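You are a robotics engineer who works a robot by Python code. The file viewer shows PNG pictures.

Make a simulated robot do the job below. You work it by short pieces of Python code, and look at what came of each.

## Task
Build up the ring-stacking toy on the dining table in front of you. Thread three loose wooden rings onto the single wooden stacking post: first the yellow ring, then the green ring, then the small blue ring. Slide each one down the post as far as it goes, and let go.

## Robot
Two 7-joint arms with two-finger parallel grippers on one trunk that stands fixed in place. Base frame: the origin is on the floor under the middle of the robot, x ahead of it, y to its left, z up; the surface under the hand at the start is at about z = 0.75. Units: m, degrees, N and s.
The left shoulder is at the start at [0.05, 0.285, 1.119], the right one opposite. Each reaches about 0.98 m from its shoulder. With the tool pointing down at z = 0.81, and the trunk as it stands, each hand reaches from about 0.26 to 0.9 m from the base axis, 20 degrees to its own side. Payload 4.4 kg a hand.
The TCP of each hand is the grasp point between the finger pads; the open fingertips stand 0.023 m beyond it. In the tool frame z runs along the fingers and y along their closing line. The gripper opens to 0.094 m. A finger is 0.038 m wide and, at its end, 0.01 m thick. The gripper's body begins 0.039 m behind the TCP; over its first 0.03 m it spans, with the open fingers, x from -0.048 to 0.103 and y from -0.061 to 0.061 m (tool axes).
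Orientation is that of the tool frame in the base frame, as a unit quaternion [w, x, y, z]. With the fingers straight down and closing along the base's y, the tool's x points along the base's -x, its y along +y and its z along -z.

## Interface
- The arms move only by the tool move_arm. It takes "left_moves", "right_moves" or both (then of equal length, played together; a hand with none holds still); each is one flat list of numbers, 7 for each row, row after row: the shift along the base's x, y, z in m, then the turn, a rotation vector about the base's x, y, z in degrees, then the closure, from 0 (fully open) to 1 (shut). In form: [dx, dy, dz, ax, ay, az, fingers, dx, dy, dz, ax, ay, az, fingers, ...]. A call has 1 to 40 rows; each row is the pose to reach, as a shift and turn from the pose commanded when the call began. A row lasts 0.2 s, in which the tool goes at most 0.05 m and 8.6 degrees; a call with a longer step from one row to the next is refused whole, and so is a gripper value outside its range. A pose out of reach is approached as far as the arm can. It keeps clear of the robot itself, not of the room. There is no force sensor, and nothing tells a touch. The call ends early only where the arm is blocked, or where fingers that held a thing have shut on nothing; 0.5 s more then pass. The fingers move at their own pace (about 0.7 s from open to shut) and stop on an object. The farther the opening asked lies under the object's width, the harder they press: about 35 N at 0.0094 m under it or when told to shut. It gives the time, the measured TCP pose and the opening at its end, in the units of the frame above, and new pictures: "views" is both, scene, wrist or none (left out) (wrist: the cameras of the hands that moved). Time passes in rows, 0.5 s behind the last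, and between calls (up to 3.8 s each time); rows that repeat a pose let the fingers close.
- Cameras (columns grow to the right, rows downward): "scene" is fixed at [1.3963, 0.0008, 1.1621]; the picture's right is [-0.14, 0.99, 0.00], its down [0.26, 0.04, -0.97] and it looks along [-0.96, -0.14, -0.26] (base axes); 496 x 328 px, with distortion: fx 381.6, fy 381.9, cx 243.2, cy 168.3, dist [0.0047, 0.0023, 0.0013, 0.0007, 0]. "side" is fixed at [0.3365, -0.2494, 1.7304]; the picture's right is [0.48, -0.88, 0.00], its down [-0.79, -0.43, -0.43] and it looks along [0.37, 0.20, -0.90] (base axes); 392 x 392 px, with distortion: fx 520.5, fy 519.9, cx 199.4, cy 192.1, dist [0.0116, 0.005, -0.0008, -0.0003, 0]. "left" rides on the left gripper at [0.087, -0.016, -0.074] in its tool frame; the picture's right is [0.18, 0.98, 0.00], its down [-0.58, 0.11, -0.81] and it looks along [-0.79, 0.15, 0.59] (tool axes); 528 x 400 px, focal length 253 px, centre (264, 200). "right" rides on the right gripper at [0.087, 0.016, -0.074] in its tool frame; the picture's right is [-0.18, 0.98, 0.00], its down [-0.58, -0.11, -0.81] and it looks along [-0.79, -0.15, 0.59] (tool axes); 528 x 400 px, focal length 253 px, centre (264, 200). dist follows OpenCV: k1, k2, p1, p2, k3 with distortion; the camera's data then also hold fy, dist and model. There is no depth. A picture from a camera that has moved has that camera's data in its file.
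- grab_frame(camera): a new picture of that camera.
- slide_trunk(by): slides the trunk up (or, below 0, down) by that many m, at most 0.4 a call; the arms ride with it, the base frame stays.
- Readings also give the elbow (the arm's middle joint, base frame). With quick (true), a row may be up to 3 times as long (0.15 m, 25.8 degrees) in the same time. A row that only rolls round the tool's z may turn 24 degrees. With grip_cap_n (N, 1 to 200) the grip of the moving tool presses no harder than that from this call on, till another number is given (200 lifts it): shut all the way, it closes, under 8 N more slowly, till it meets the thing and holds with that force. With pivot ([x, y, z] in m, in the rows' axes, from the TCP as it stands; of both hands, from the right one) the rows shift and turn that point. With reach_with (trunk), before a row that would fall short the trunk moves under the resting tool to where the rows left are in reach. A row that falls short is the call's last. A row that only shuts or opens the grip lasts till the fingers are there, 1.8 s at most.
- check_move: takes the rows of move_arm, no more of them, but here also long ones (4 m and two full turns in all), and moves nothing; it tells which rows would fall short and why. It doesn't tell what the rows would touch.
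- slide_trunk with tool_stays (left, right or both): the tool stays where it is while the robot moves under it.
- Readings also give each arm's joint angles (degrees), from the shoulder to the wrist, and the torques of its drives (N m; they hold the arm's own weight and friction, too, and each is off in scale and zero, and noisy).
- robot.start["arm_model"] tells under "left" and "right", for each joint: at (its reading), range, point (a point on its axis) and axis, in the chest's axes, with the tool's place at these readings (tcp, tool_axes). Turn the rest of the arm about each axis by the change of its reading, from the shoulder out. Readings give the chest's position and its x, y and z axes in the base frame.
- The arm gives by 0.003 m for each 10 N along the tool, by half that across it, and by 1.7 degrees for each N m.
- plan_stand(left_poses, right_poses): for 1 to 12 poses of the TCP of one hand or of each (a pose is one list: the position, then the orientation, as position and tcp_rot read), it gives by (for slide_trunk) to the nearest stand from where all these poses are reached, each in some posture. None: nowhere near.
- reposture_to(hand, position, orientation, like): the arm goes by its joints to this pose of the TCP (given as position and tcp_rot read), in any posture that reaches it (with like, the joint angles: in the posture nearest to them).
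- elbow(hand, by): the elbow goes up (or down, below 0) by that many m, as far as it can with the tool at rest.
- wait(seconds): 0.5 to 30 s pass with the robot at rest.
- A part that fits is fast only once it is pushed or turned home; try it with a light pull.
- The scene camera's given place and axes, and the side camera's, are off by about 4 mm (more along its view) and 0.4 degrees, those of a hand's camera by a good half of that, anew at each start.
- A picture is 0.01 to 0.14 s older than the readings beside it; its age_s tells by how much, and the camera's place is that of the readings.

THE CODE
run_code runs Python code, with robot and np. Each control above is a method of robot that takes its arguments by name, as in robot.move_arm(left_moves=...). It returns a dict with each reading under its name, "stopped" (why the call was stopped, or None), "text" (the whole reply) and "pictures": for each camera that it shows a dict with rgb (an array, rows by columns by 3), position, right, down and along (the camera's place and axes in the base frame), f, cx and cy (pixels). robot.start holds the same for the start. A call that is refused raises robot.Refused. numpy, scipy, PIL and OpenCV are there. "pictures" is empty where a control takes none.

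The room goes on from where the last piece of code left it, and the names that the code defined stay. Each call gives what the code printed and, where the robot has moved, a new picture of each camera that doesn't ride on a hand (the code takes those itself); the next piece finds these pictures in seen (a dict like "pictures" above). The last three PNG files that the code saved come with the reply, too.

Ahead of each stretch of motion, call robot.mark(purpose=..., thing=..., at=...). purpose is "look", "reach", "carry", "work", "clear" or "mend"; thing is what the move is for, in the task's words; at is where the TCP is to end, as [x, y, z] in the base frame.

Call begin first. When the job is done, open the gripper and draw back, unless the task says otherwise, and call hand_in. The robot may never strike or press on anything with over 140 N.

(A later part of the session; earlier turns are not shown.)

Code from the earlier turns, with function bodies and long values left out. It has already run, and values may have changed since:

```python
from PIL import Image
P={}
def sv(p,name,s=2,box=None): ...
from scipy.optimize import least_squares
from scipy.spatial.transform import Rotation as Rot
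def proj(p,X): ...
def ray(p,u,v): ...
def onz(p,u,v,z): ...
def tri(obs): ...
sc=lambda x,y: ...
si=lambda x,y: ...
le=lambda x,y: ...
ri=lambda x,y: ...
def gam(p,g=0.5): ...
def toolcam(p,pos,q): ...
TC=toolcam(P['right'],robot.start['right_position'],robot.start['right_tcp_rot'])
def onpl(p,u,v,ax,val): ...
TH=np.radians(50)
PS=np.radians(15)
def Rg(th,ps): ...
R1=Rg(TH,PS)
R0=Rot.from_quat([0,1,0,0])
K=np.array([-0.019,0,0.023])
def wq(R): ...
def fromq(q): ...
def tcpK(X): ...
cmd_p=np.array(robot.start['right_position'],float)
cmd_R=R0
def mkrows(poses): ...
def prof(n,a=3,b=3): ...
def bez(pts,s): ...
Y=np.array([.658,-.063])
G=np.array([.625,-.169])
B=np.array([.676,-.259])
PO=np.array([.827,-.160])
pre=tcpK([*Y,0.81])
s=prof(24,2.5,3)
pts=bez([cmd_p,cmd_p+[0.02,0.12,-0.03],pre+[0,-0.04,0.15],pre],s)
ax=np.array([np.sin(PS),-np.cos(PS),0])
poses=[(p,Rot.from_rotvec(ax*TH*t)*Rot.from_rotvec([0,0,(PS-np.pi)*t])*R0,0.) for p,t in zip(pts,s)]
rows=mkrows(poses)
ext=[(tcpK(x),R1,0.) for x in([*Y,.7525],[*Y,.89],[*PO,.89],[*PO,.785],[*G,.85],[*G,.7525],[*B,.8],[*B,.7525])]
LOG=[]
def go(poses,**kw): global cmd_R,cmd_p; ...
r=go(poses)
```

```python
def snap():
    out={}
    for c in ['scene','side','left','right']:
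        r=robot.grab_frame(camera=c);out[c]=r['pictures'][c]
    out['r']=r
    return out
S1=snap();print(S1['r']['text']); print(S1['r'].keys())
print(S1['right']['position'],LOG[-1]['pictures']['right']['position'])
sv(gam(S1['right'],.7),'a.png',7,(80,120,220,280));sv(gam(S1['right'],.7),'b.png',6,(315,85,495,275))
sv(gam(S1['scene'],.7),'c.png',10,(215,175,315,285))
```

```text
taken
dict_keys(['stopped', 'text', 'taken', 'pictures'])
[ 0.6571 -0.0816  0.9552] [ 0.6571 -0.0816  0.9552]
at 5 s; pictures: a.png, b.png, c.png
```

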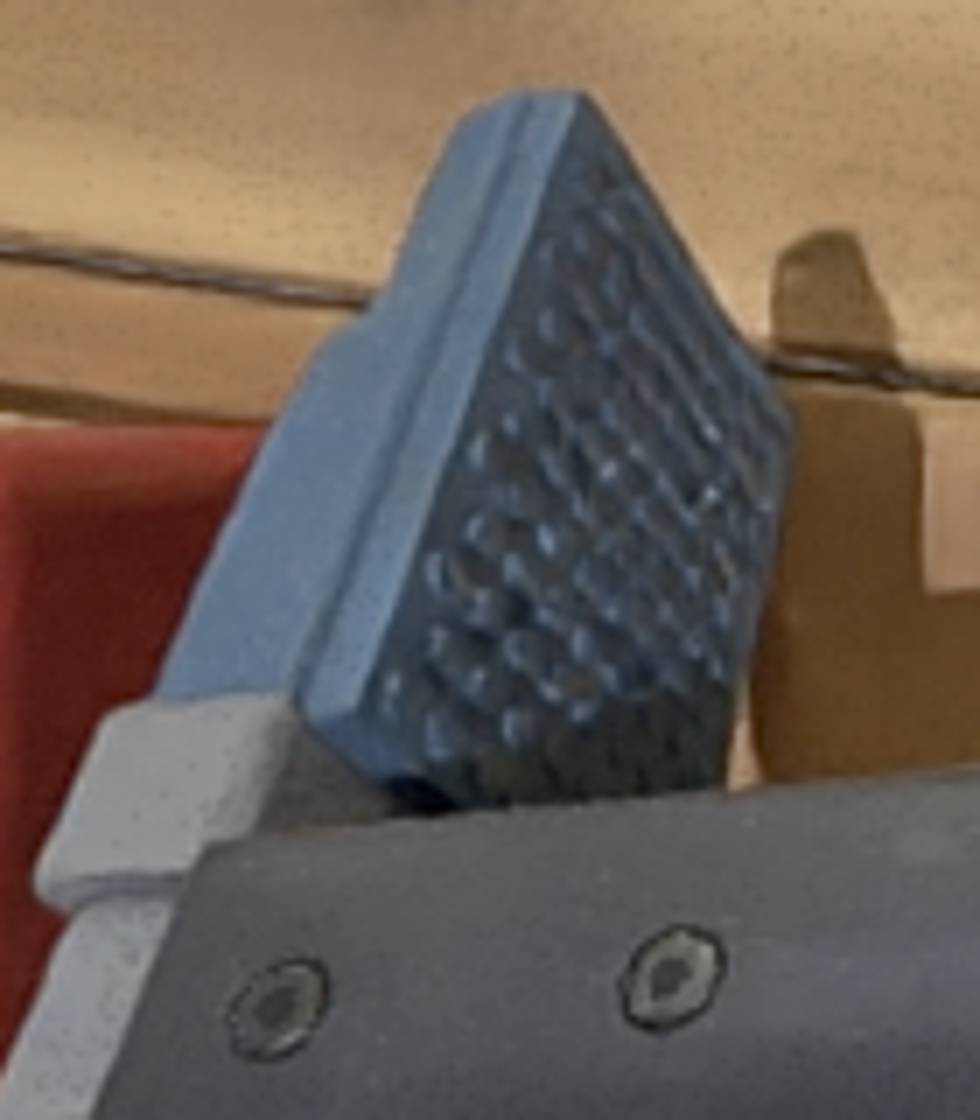

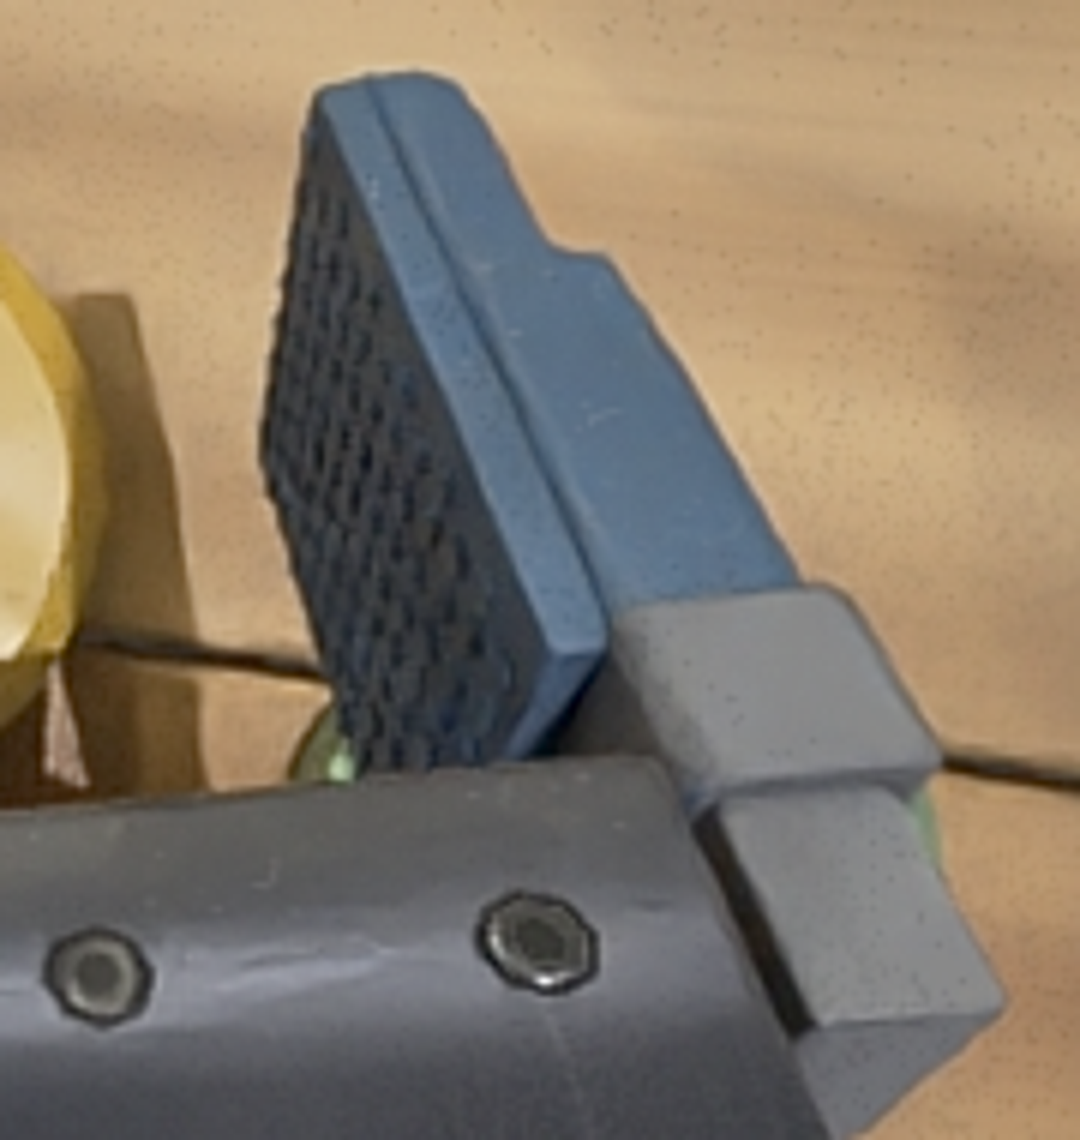

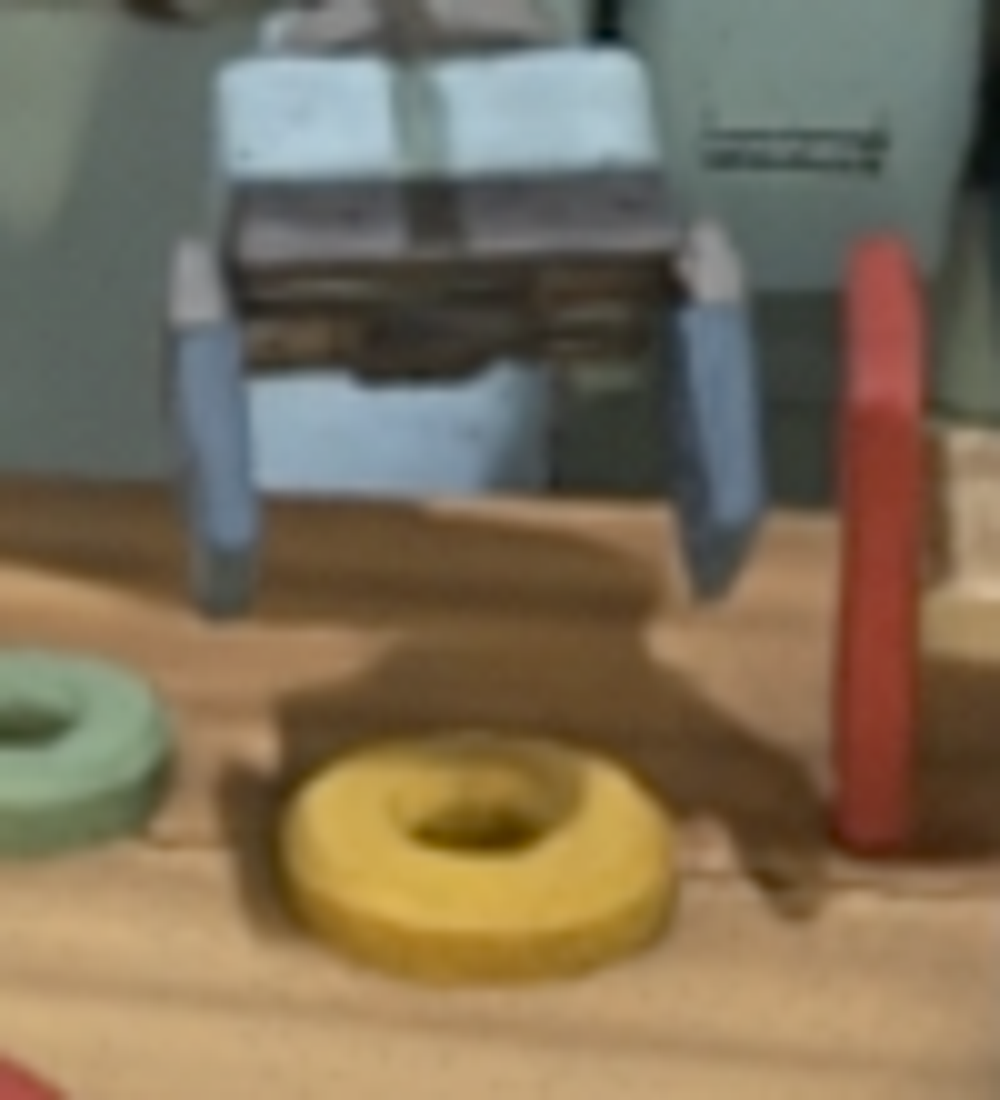

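```python
a_=lambda x,y:np.array([80+x/7,120+y/7]); b_=lambda x,y:np.array([315+x/6,85+y/6])
def adj(p,d):
    t=dict(p);M=np.c_[p['right'],p['down'],p['along']]
    U,_,Vt=np.linalg.svd(M);M=U@Vt
    t['position']=p['position']+M@d[:3];M=M@Rot.from_rotvec(d[3:6]).as_matrix()
    t['right'],t['down'],t['along']=M.T;return t
TC1=toolcam(S1['right'],LOG[-1]['right_position'],LOG[-1]['right_tcp_rot']);print(TC1['position'],TC1['along'],TC1['right'])
pairs=[(a_(582,92),b_(318,88)),(a_(797,420),b_(258,460)),(a_(355,712),b_(553,655)),
       (a_(278,1008),b_(538,942)),(a_(672,977),b_(98,975)),(a_(205,848),b_(660,757)),(a_(33,885),b_(942,762))]
def padres(d,q):
    c=adj(TC,d);w,zt,zb,hw=q[:4];res=[]
    pts=[(w,hw,zt),(-w,hw,zt),(w,hw,zb)]+list(q[4:].reshape(-1,3))
    for (x,y,z),(L,Rr) in zip(pts,pairs):
        res+=list((proj(c,[x,-y,z])[0]-L)/.7)+list((proj(c,[x,y,z])[0]-Rr)/.7)
    return res+[(w-.0185)/.001,(zt-.023)/.0007,(hw-.047)/.0004]
q0=np.array([.0185,.023,-.023,.047,.025,.04,-.045,.025,.02,-.045,.022,.048,-.035,.02,.06,-.033])
f=lambda v:np.r_[padres(v[:6],v[6:]),v[:3]/.002,v[3:6]/np.radians(.25)]
o=least_squares(f,np.r_[np.zeros(6),q0],x_scale=.001);print(o.x.round(4),o.fun.round(1));dR=o.x[:6];qpad=o.x[6:]
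print(adj(TC,dR)['position'])
sv(S1['right'],'a.png',8,(215,103,340,228))
```

```text
[ 0.08771769  0.01566029 -0.07329319] [-0.79364124 -0.14829466  0.59004764] [-1.83241986e-01  9.83065228e-01  7.16122971e-04]
[-0.0017  0.0009  0.     -0.0019  0.     -0.0019  0.0182  0.0231 -0.027
  0.047   0.0261  0.0384 -0.0465  0.0261  0.0211 -0.0465  0.0246  0.0465
 -0.0377  0.0194  0.0606 -0.0361] [ 0.3 -0.9 -0.2  0.8  0.1  1.7  0.3 -1.3 -0.3  0.7 -0.1 -0.7 -0.  -0.2
  0.   0.2 -0.  -0.2  0.   0.1 -0.1 -0.7  0.1  0.6  0.   0.3 -0.  -0.2
 -0.3  0.1 -0.  -0.8  0.4  0.  -0.4  0.  -0.4]
[ 0.08676714  0.01512975 -0.07449753]
at 5 s; pictures: a.png
```

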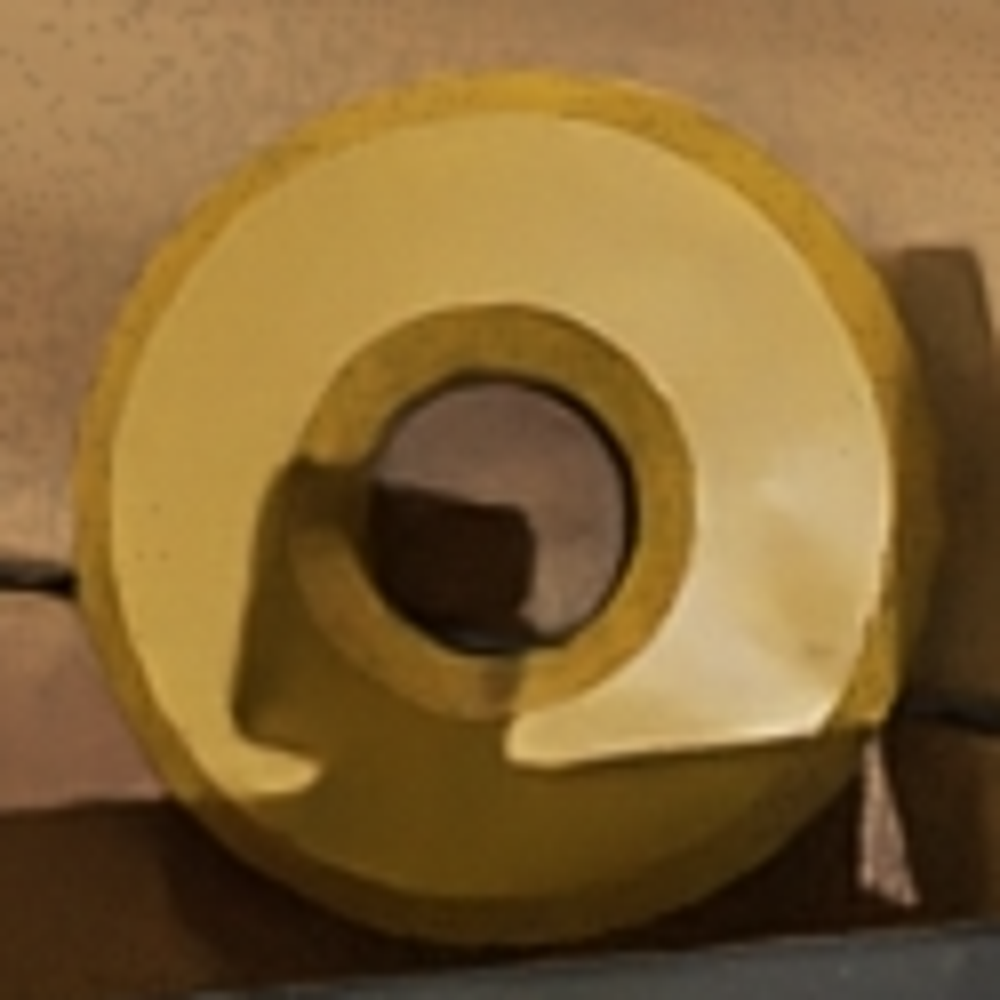

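```python
from PIL import ImageDraw
CT=adj(TC,dR)
NOM=np.array([.087,.0163,-.074])
def tcp_est(r):
    R=fromq(r['right_tcp_rot']);p=r['pictures']['right']
    return (np.array(r['right_position'])+p['position']-R.apply(NOM))/2,R
def wcam(r):
    t,R=tcp_est(r);c=dict(r['pictures']['right']);c['position']=t+R.apply(CT['position'])
    for k in('right','down','along'):c[k]=R.apply(CT[k])
    return c
def fitc(X):
    X=np.array(X)[:,:2];o=least_squares(lambda v:np.linalg.norm(X-v[:2],axis=1)-v[2],[*X.mean(0),.02],loss='soft_l1',f_scale=.0004);return o.x.round(4),round(float(np.std(o.fun)),4)
c=wcam(LOG[-1]);t,R=tcp_est(LOG[-1]);print(t,'K',t+R.apply(K))
top=[(112,480),(893,490),(510,113),(490,900),(240,215),(780,222),(160,700),(330,865),(700,850)]
inn=[(287,520),(697,505),(500,303),(485,720),(355,358),(640,360),(640,655),(345,660)]
out=[(73,510),(942,500),(520,68),(490,948),(210,190),(810,185),(190,812),(800,835)]
hole=[(360,520),(638,510),(500,368),(500,657)]
for z in(.763,.767,.771):
  print(z,[fitc([onz(c,215+x/8,103+y/8,z-dz) for x,y in L]) for L,dz in((top,0),(inn,0),(out,.003),(hole,.005))])
def circ(xy,r,z,n=48):
    a=np.linspace(0,2*np.pi,n+1);return np.c_[xy[0]+r*np.cos(a),xy[1]+r*np.sin(a),np.full(n+1,z)]
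def pads(r):
    t,R=tcp_est(r);w=r['right_gripper_width']/2;o=[]
    for s in(-1,1):
        for y in(w,w+.01):
            o.append(t+R.apply([[.0185,s*y,-.027],[.0185,s*y,.023],[-.0185,s*y,.023],[-.0185,s*y,-.027]]))
        for x in(.0185,-.0185):o.append(t+R.apply([[x,s*w,.023],[x,s*(w+.01),.023]]))
    o.append(t+R.apply([[.0246,-.0465,-.0377],[.0246,.0465,-.0377]]))
    return o
def ov(p,lines,name,s,box,g=.7):
    im=Image.fromarray(gam(p,g)).crop(box);im=im.resize((im.width*s,im.height*s),Image.BICUBIC);d=ImageDraw.Draw(im)
    for L in lines:
        uv=(proj(p,L)-box[:2])*s;d.line([tuple(x) for x in uv],fill=(0,255,255),width=1)
    im.save(name)
Y1=fitc([onz(c,215+x/8,103+y/8,.767) for x,y in top])[0][:2]
ov(S1['scene'],pads(LOG[-1])+[circ(Y1,.0365,.767),circ(Y1,.019,.767),circ(Y1,.041,.764),circ(Y1,.041,.753)],'c.png',10,(215,175,315,285))
ov(S1['side'],pads(LOG[-1]),'b.png',10,(145,175,245,275))
```

```text
[ 0.65350248 -0.06596231  0.84094907] K [ 0.65879092 -0.06454396  0.81162296]
0.763 [(array([ 0.6642, -0.0616,  0.0372]), 0.0002), (array([ 0.6642, -0.0613,  0.0196]), 0.0001), (array([ 0.6642, -0.0616,  0.0421]), 0.0001), (array([ 0.6645, -0.0616,  0.0138]), 0.0002)]
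0.767 [(array([ 0.6641, -0.062 ,  0.0365]), 0.0002), (array([ 0.664 , -0.0618,  0.0192]), 0.0001), (array([ 0.664 , -0.062 ,  0.0412]), 0.0001), (array([ 0.6643, -0.062 ,  0.0135]), 0.0002)]
0.771 [(array([ 0.6639, -0.0624,  0.0357]), 0.0002), (array([ 0.6638, -0.0622,  0.0188]), 0.0001), (array([ 0.6638, -0.0624,  0.0403]), 0.0001), (array([ 0.6641, -0.0624,  0.0132]), 0.0002)]
at 5 s; pictures: c.png, b.png
```

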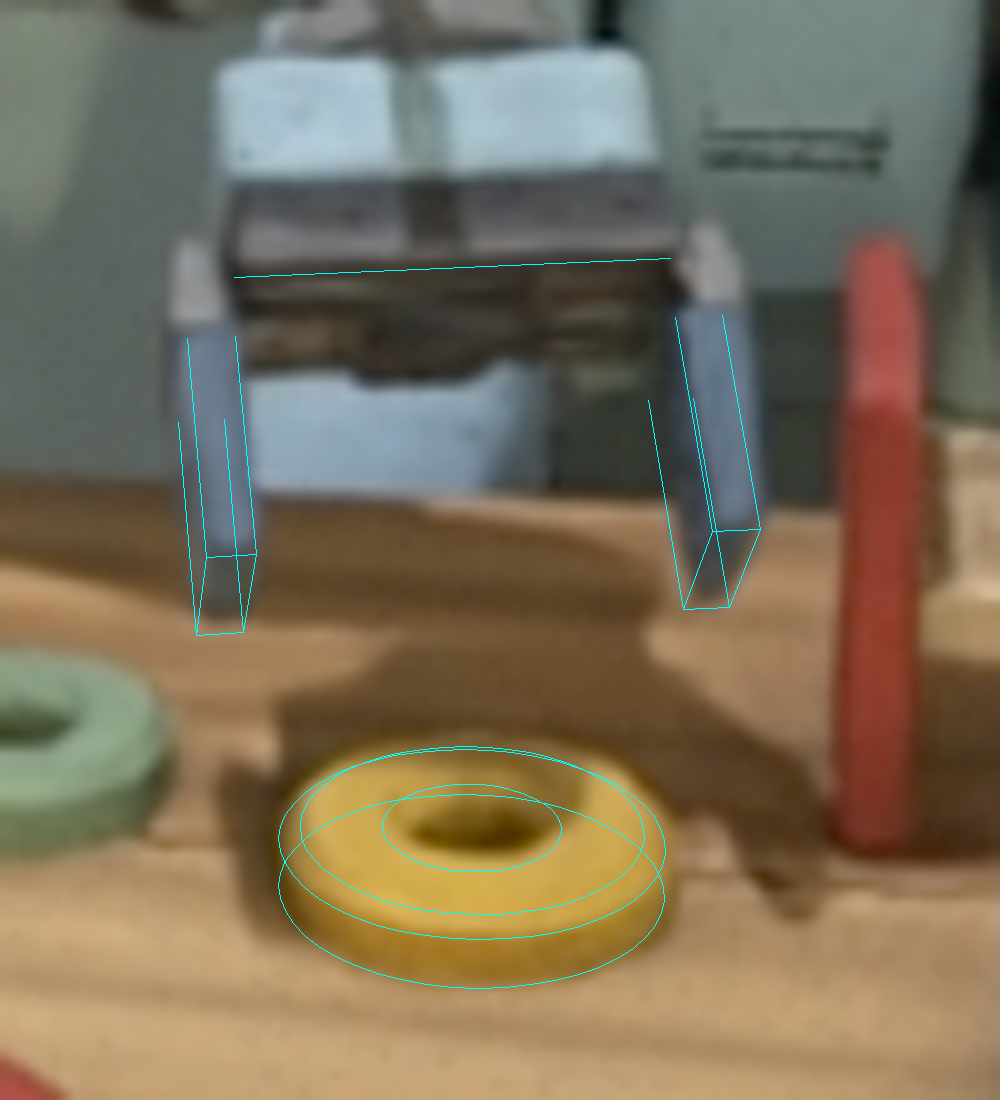

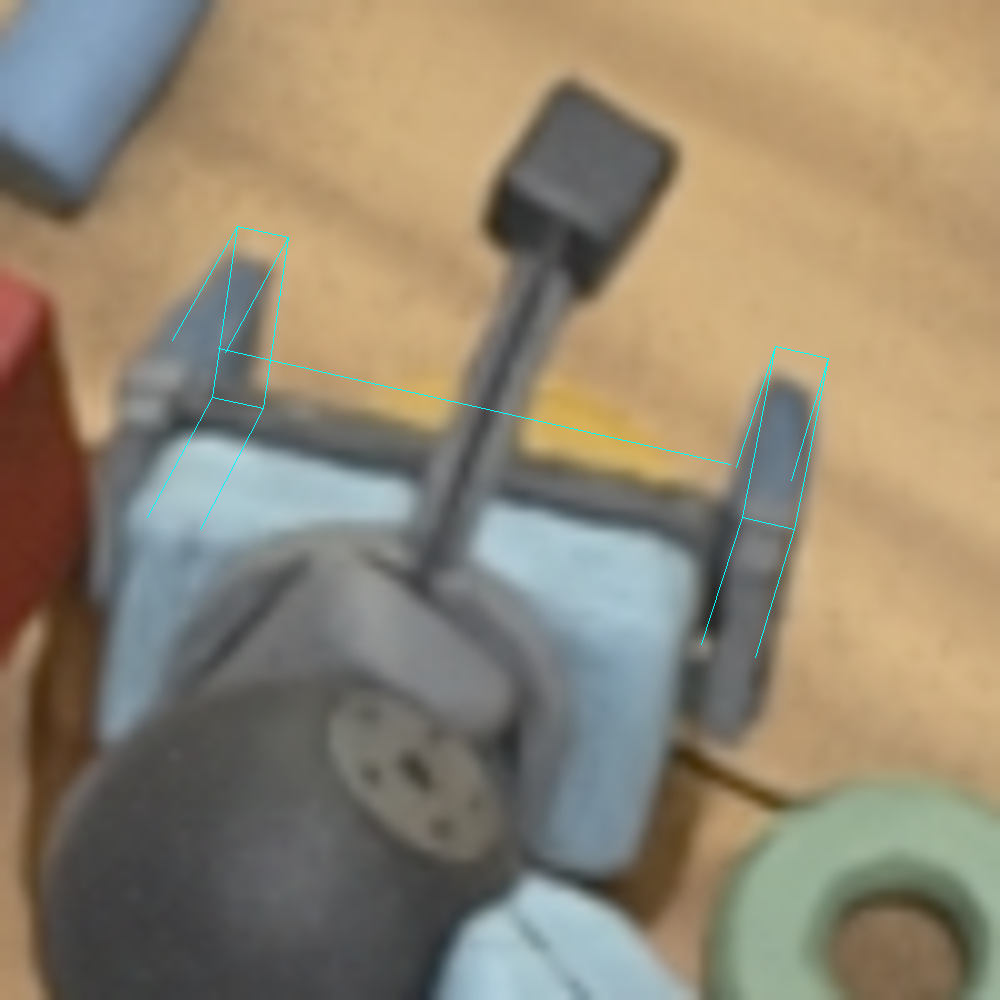

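```python
tg=tcpK([.664,-.062,.7525])+[-.0004,.0012,0]
poses=[(p,R1,0.) for p in bez([cmd_p,tg+[0,0,.045],tg+[0,0,.03],tg],prof(6,2,3))]
r=go(poses)
t,R=tcp_est(r);print('K',t+R.apply(K))
c=wcam(r)
ov(c,pads(r)+[circ(Y1,.0365,.768),circ(Y1,.019,.768)],'a.png',3,(100,70,450,300))
ov(r['pictures']['scene'],pads(r),'c.png',10,(215,200,315,285))
```

```text
rows 6 max step [0.015 0.   ]
stopped None t 6.8 pos [0.6587, -0.0626, 0.7826] err [ 0.0003 -0.0004  0.0008] rot err [-0.05  0.02  0.06] w 0.0938
[57.5, 27.1, -80.7, 97.0, -164.0, 60.9, 66.4] [25.41, 0.52, 11.64, 3.08, -0.4, -0.23, 0.18] [0.377, -0.4563, 0.9145] [-0.0004, 0.0003, 1.1177] ['scene', 'right']
K [ 0.66409963 -0.0608565   0.75344537]
at 7 s; pictures: scene, side, a.png, c.png
```

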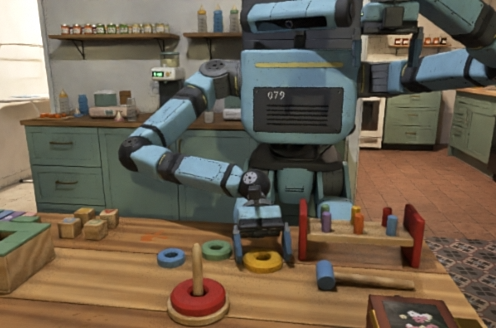

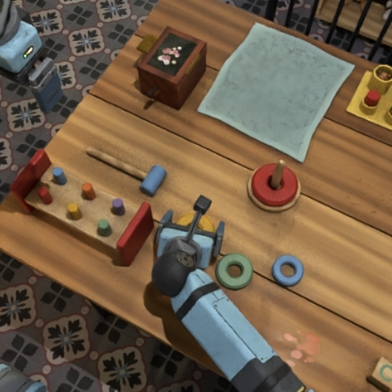

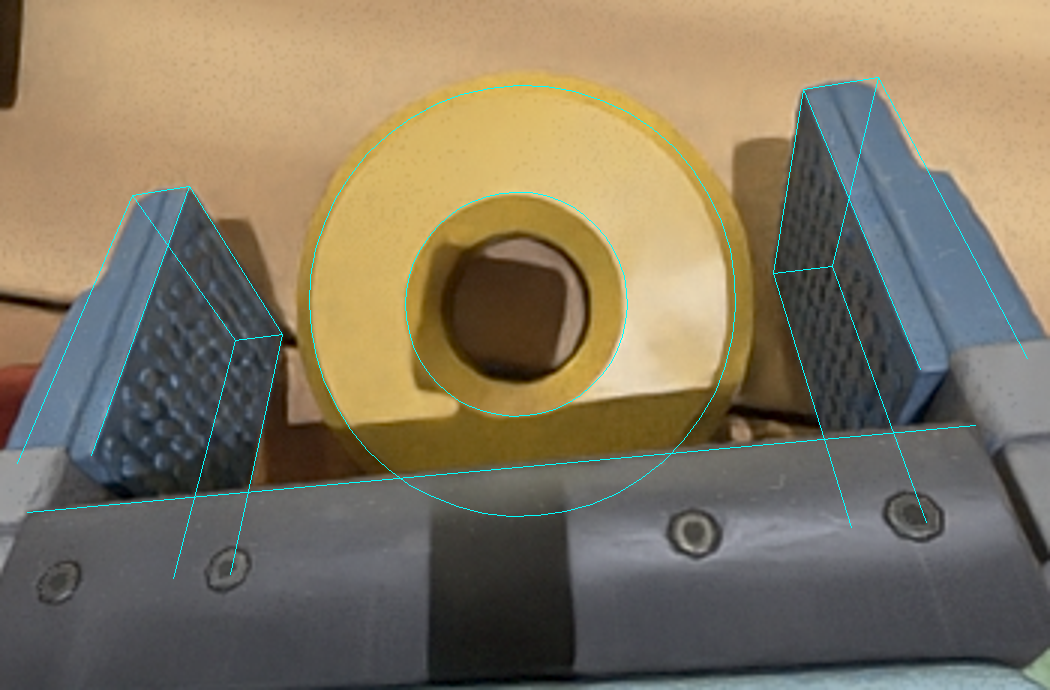

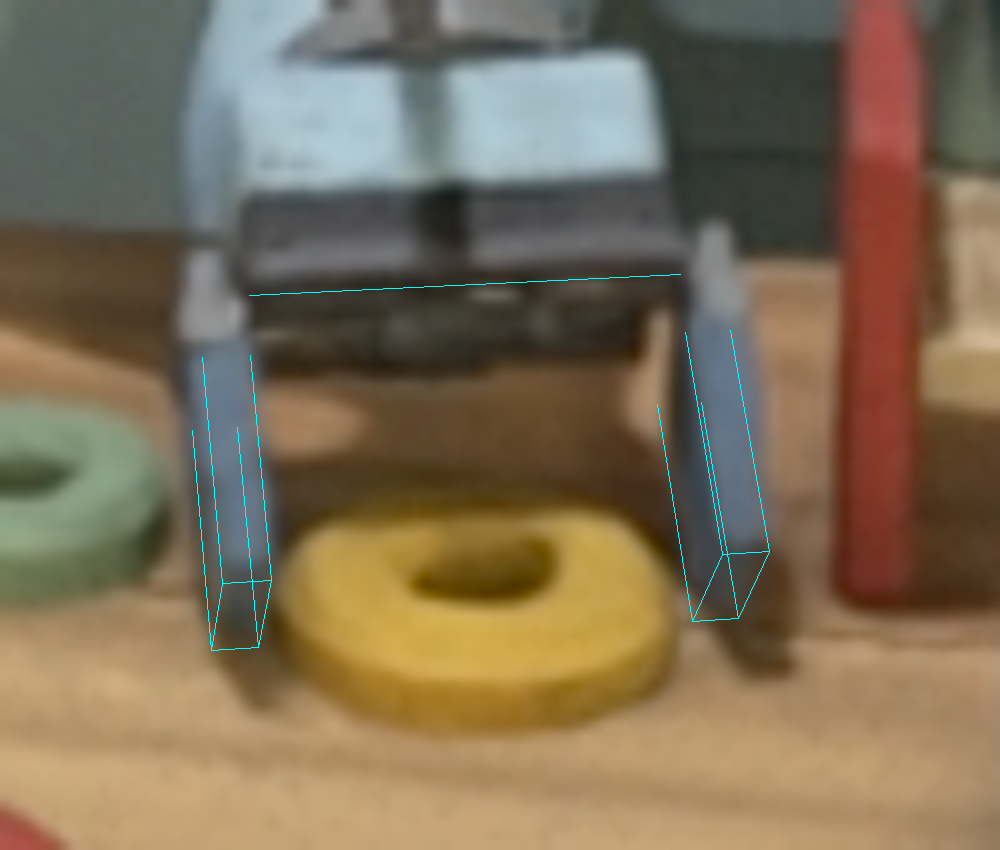

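```python
S2=snap();print(S2['right']['position'],r['pictures']['right']['position'],r['pictures']['right']['age_s'],S2['right']['age_s'])
from scipy.ndimage import map_coordinates,gaussian_filter1d
def edgefit(c,xy,r0,z,dr=.0018,angs=None,it=2):
    img=c['rgb'].astype(float);xy=np.array(xy,float)
    if angs is None: angs=np.arange(0,360,4)
    for _ in range(it):
        pts=[]
        for a in np.radians(angs):
            rr=r0+np.linspace(-dr,dr,41);X=np.c_[xy[0]+rr*np.cos(a),xy[1]+rr*np.sin(a),np.full(41,z)]
            uv=proj(c,X)-.5
            v=np.array([map_coordinates(img[...,k],[uv[:,1],uv[:,0]],order=1) for k in range(3)])
            g=np.linalg.norm(gaussian_filter1d(v,3,axis=1,order=1,mode='nearest'),axis=0);i=g.argmax()
            if 2<i<38:pts.append(X[i])
        (x,y,r0),sd=fitc(pts);xy=np.array([x,y])
    return np.array([x,y,r0]),sd,len(pts)
c1=wcam(LOG[0]);c1b=dict(c1,rgb=S1['right']['rgb']);c2=wcam(LOG[1]);c2b=dict(c2,rgb=S2['right']['rgb'])
an=np.arange(-95,125,3)
for z in(.76,.768):
  for cc in(c1,c1b,c2,c2b):
    k=(cc['position'][2]-z)/(cc['position'][2]-.768);xy=cc['position'][:2]+(Y1-cc['position'][:2])*k
    print(z,edgefit(cc,xy,.036*k,z,angs=an),edgefit(cc,xy,.0187*k,z,angs=an),edgefit(cc,xy,.0405*k,z-.003,angs=an))
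sv(S2['right'],'a.png',6,(190,85,365,240))
sv(gam(S2['scene'],.7),'c.png',10,(215,200,315,285))
```

```text
[ 0.6626 -0.0777  0.8972] [ 0.6626 -0.0777  0.8972] 0.02 0.02
0.76 (array([ 0.6643, -0.061 ,  0.0377]), 0.0002, 74) (array([ 0.6642, -0.0608,  0.02  ]), 0.0004, 73) (array([ 0.6642, -0.0611,  0.0426]), 0.0003, 74)
0.76 (array([ 0.6644, -0.061 ,  0.0376]), 0.0002, 74) (array([ 0.6643, -0.0608,  0.0199]), 0.0003, 73) (array([ 0.6642, -0.0611,  0.0425]), 0.0003, 74)
0.76 (array([ 0.6637, -0.0607,  0.0378]), 0.0002, 74) (array([ 0.6638, -0.0607,  0.0199]), 0.0002, 74) (array([ 0.6637, -0.061 ,  0.0426]), 0.0003, 74)
0.76 (array([ 0.6637, -0.0607,  0.0379]), 0.0002, 73) (array([ 0.6637, -0.0607,  0.0199]), 0.0002, 74) (array([ 0.6636, -0.061 ,  0.0426]), 0.0003, 74)
0.768 (array([ 0.664 , -0.0618,  0.0361]), 0.0002, 74) (array([ 0.6639, -0.0616,  0.0191]), 0.0004, 72) (array([ 0.6638, -0.0619,  0.0408]), 0.0003, 74)
0.768 (array([ 0.664 , -0.0618,  0.0361]), 0.0002, 74) (array([ 0.664 , -0.0616,  0.0191]), 0.0003, 72) (array([ 0.6639, -0.0619,  0.0408]), 0.0003, 74)
0.768 (array([ 0.6636, -0.0616,  0.0356]), 0.0002, 74) (array([ 0.6637, -0.0616,  0.0188]), 0.0001, 74) (array([ 0.6635, -0.0619,  0.0402]), 0.0003, 74)
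0.768 (array([ 0.6636, -0.0616,  0.0356]), 0.0003, 74) (array([ 0.6636, -0.0616,  0.0188]), 0.0002, 74) (array([ 0.6635, -0.0619,  0.0402]), 0.0003, 74)
at 7 s; pictures: a.png, c.png
```

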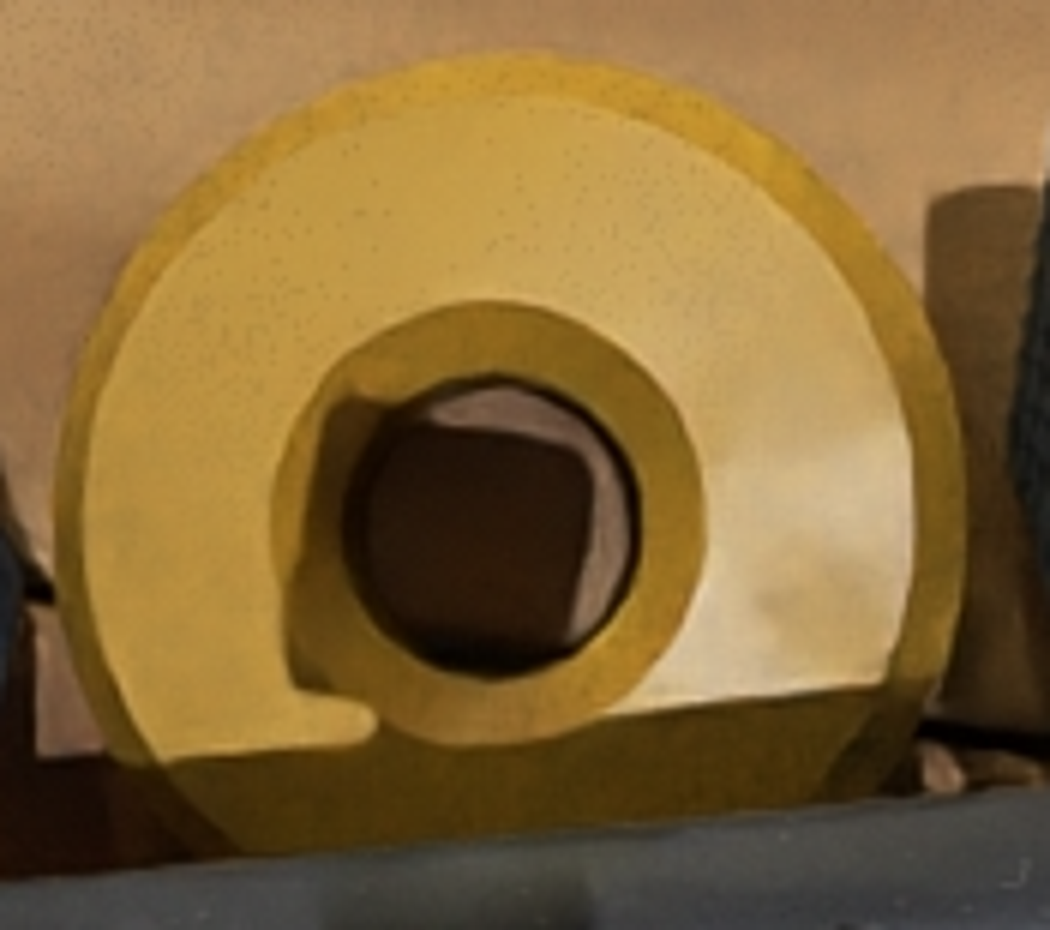

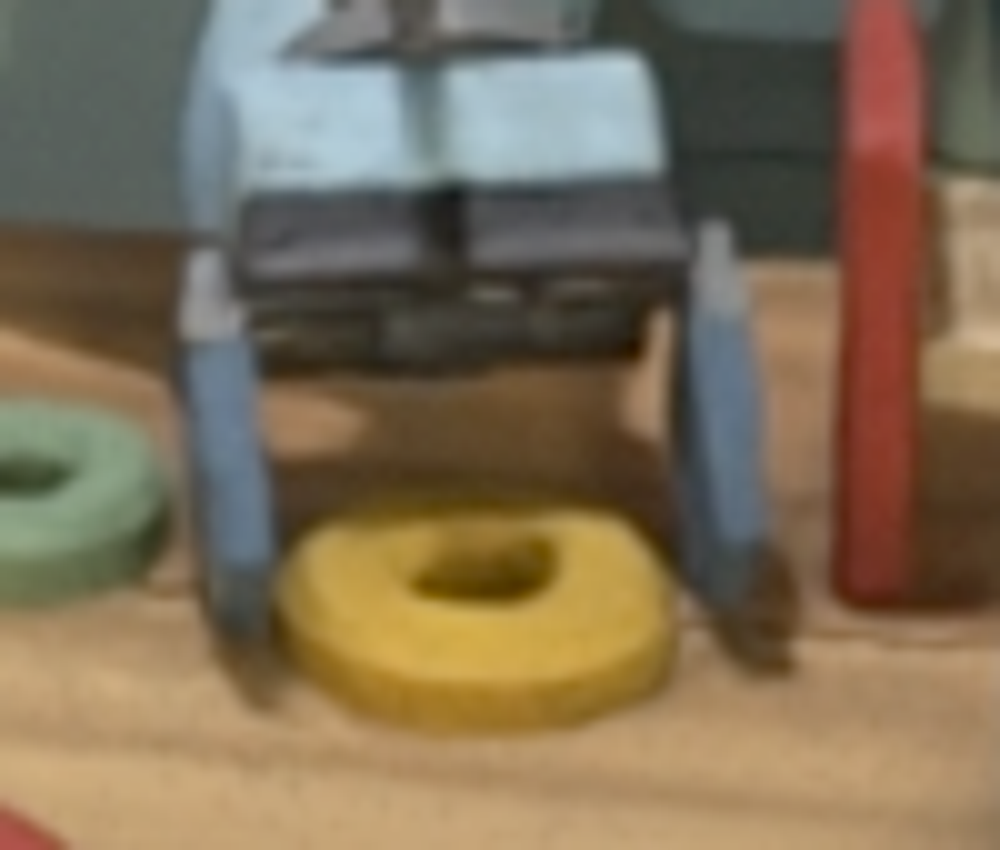

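```python
r=go([(cmd_p,R1,1.)])
sv(r['pictures']['right'],'a.png',4,(140,70,410,270))
sv(gam(r['pictures']['scene'],.7),'c.png',10,(215,200,315,285))
```

```text
rows 1 max step [0 0]
stopped None t 7.9 pos [0.6586, -0.0627, 0.7826] err [ 0.0002 -0.0005  0.0008] rot err [-0.16  0.    0.01] w 0.085
[57.5, 27.1, -80.7, 97.0, -164.0, 60.9, 66.3] [26.09, 0.65, 10.76, 3.07, -0.57, -0.21, 0.14] [0.377, -0.4563, 0.9145] [-0.0005, 0.0002, 1.1177] ['scene', 'right']
at 8 s; pictures: scene, side, a.png, c.png
```

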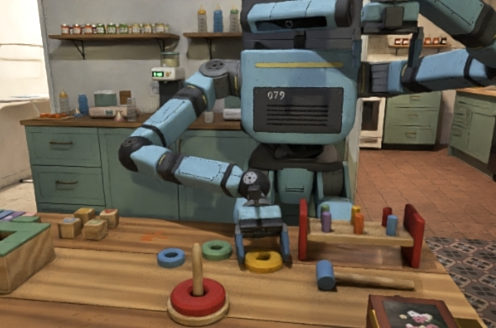

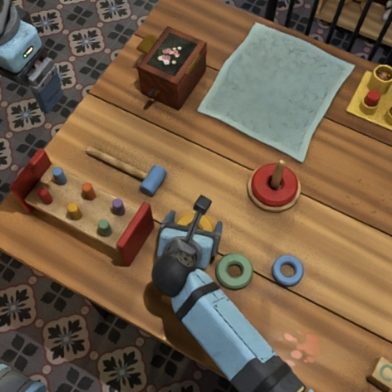

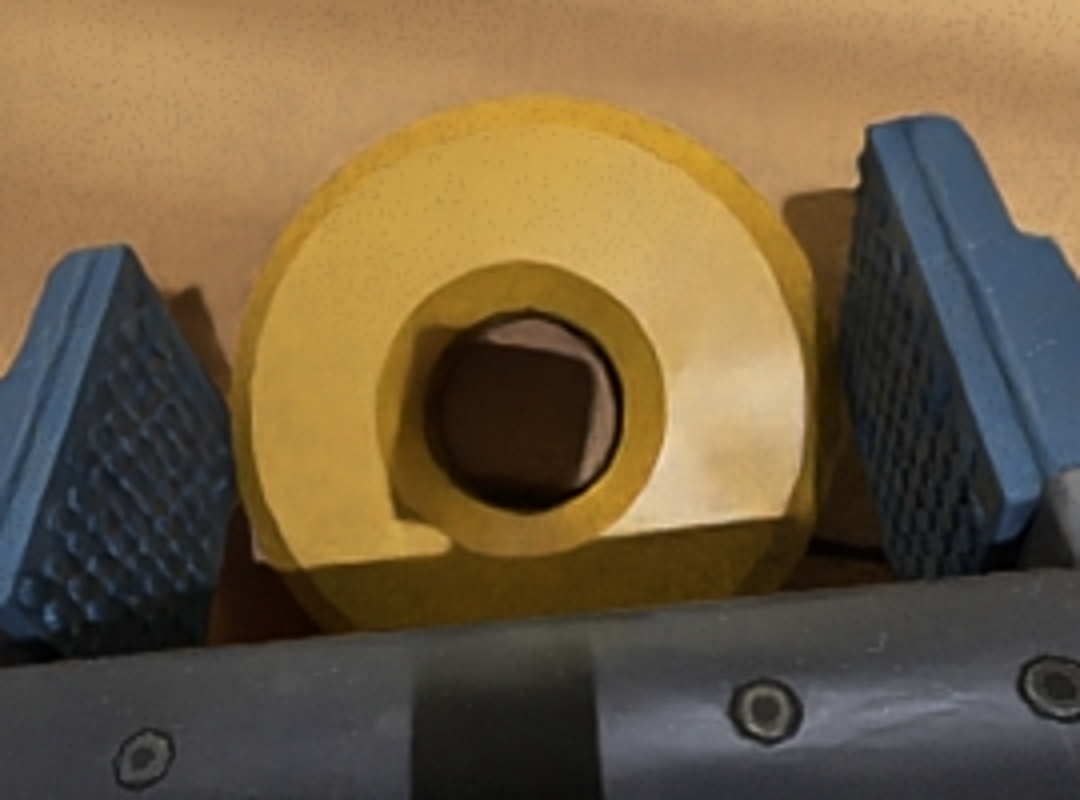

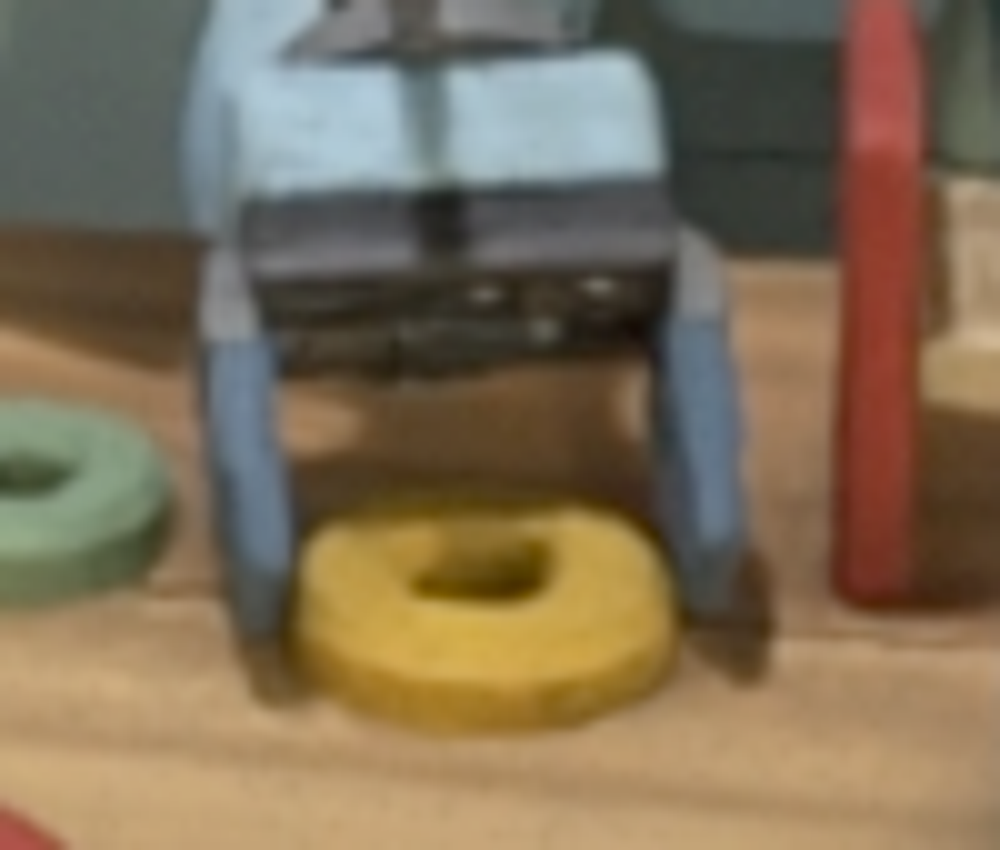

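```python
PO=np.array([.831,-.159])
def arc(end,n,g,h0=.13,back=.05,h1=.03):
    d=end-cmd_p;d[2]=0;u=d/np.linalg.norm(d)
    pts=bez([cmd_p,cmd_p+[0,0,h0*.6],cmd_p+[0,0,h0*1.2],end-u*back+[0,0,h1],end],prof(n,3.5,3.5))
    for p in pts:
        k=p+R1.apply(K);dd=np.linalg.norm(k[:2]-PO)
        assert dd>.085 or k[2]>.885,(k,dd)
    return [(p,R1,g) for p in pts]
poses=arc(tcpK([*PO,.888]),13,1.)
robot.mark(purpose='carry',thing='yellow ring',at=[float(v) for v in tcpK([*PO,.787])])
r=go(poses)
sv(r['pictures']['right'],'a.png',6,(190,85,365,240))
sv(gam(r['pictures']['scene'],.7),'c.png',7,(135,170,265,328))
S3=snap();sv(S3['left'],'b.png',8,(0,30,130,160))
```

```text
rows 13 max step [0.03 0.  ]
stopped None t 10.8 pos [0.8254, -0.1596, 0.9167] err [-0.0004  0.0008 -0.0006] rot err [-0.15 -0.05  0.02] w 0.085
[71.6, 27.9, -73.6, 76.4, -137.5, 51.6, 40.5] [31.7, 1.66, 11.94, 1.4, -0.43, -0.54, 0.23] [0.4075, -0.4659, 1.0037] [-0.0004, 0.0002, 1.1178] ['scene', 'right']
at 11 s; pictures: scene, side, a.png, c.png, b.png
```

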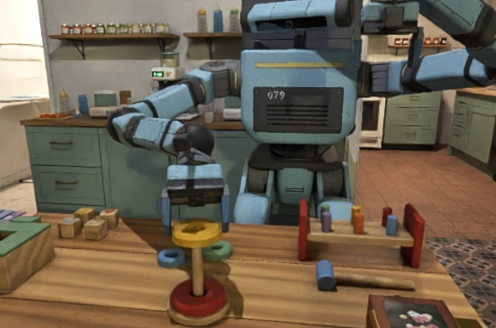

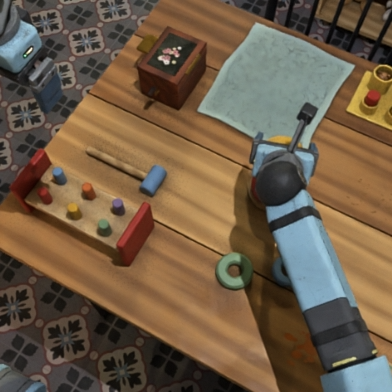

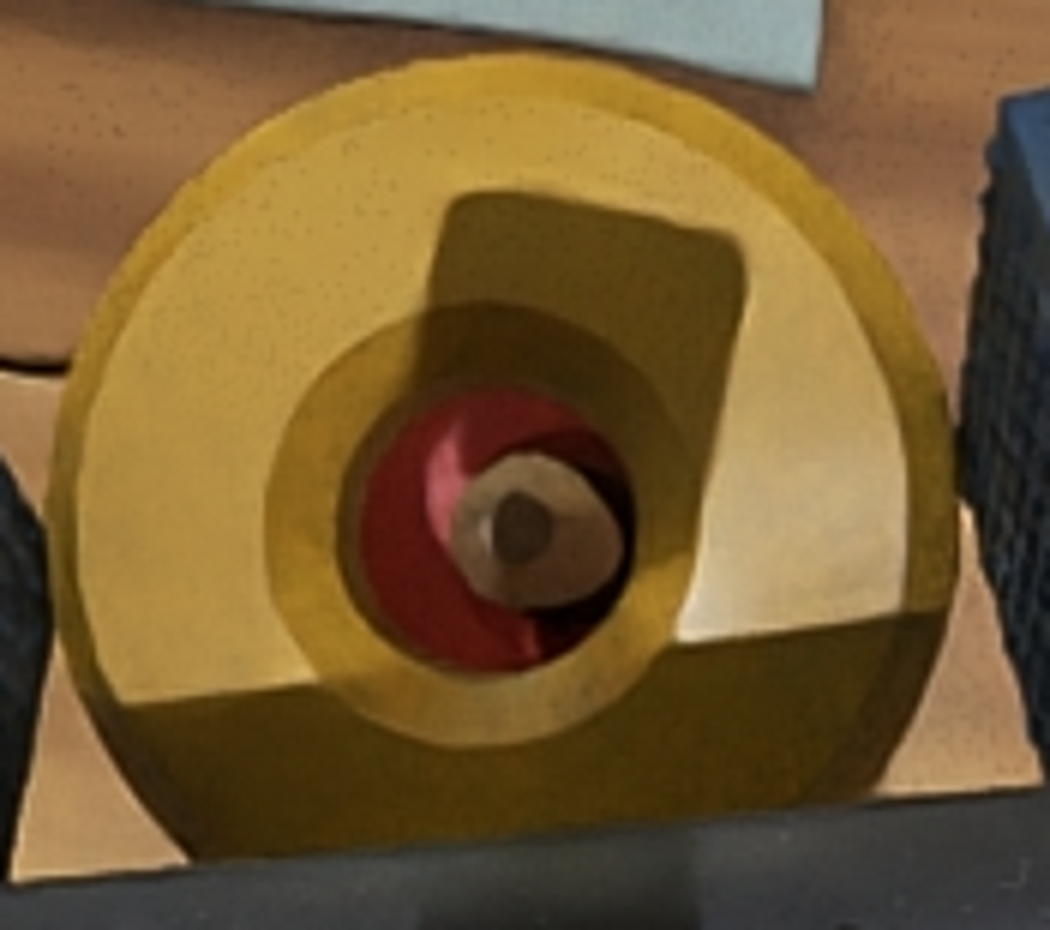

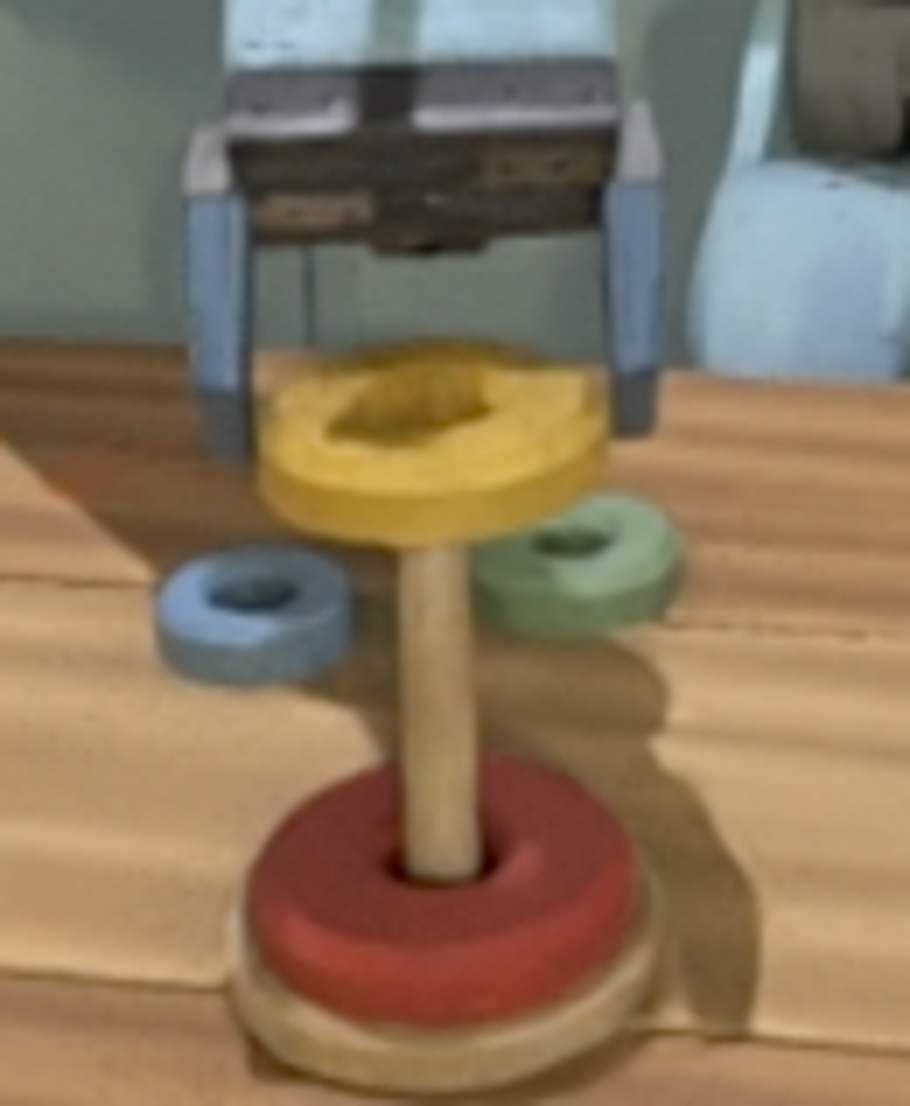

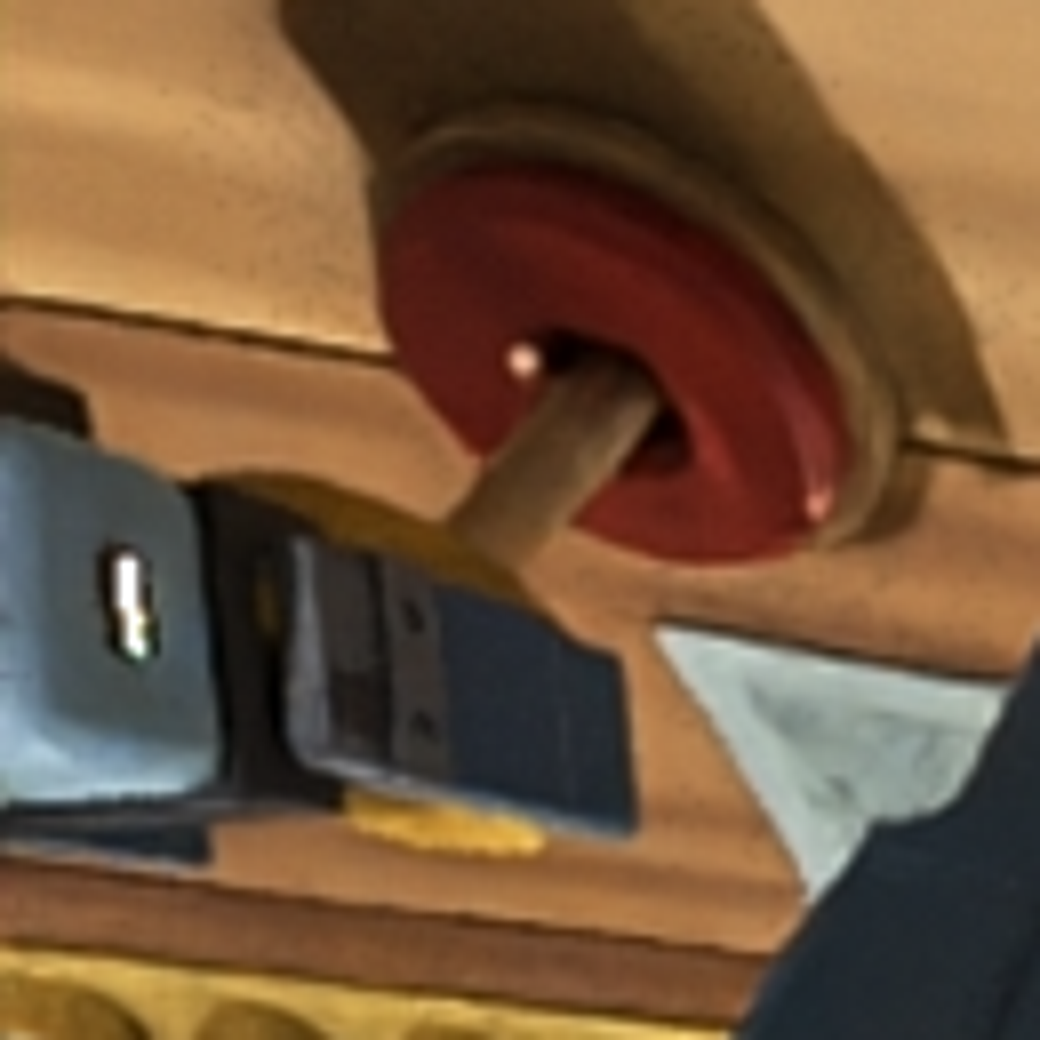

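```python
c=wcam(r);t,R=tcp_est(r);k=t+R.apply(K);print('K',k)
pp=lambda x,y:(190+x/6,85+y/6)
print('tip',onz(c,*pp(522,526),.866),'shoulder',onz(c,*pp(529,530),.855),np.linalg.norm(onz(c,*pp(529,452),.855)-onz(c,*pp(529,608),.855)))
print('ring',edgefit(c,k[:2],.0198,k[2]+.008),edgefit(c,k[:2],.0375,k[2]+.008,angs=an))
# heights from the scene camera at the known post place
s3=lambda x,y:(r['pictures']['scene'],135+x/7,170+y/7)
print('K scene',onpl(*s3(432,450),0,k[0]),'yellow top',onpl(*s3(430,408),0,k[0]),'red top',onpl(*sc(384,467),0,.831),'tip',onpl(*sc(372,92),0,.831))
print('yellow side',onpl(*s3(432,497),0,k[0]+.042),onpl(*s3(432,545),0,k[0]+.042))
print('red side',onpl(*sc(390,622),0,.831+.047),onpl(*sc(390,678),0,.831+.047),'base',onpl(*sc(390,708),0,.831+.055),onpl(*sc(390,752),0,.831+.055))
```

```text
K [ 0.83059819 -0.15865454  0.88738357]
tip [ 0.83129552 -0.15936827  0.866     ] shoulder [ 0.8311775  -0.15922501  0.855     ] 0.017980571762058407
ring (array([ 0.83  , -0.1581,  0.0198]), 0.0003, 90) (array([ 0.8299, -0.1581,  0.0375]), 0.0003, 73)
K scene [ 0.8306 -0.157   0.8915] yellow top [ 0.8306 -0.1572  0.9022] red top [ 0.831  -0.1581  0.7866] tip [ 0.831  -0.1578  0.8749]
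yellow side [ 0.8726 -0.1457  0.9003] [ 0.8726 -0.1461  0.8887]
red side [ 0.878  -0.1447  0.7826] [ 0.878  -0.1451  0.7696] base [ 0.886  -0.1431  0.7688] [ 0.886  -0.1434  0.7585]
at 11 s; pictures: none, as the robot has not moved
```

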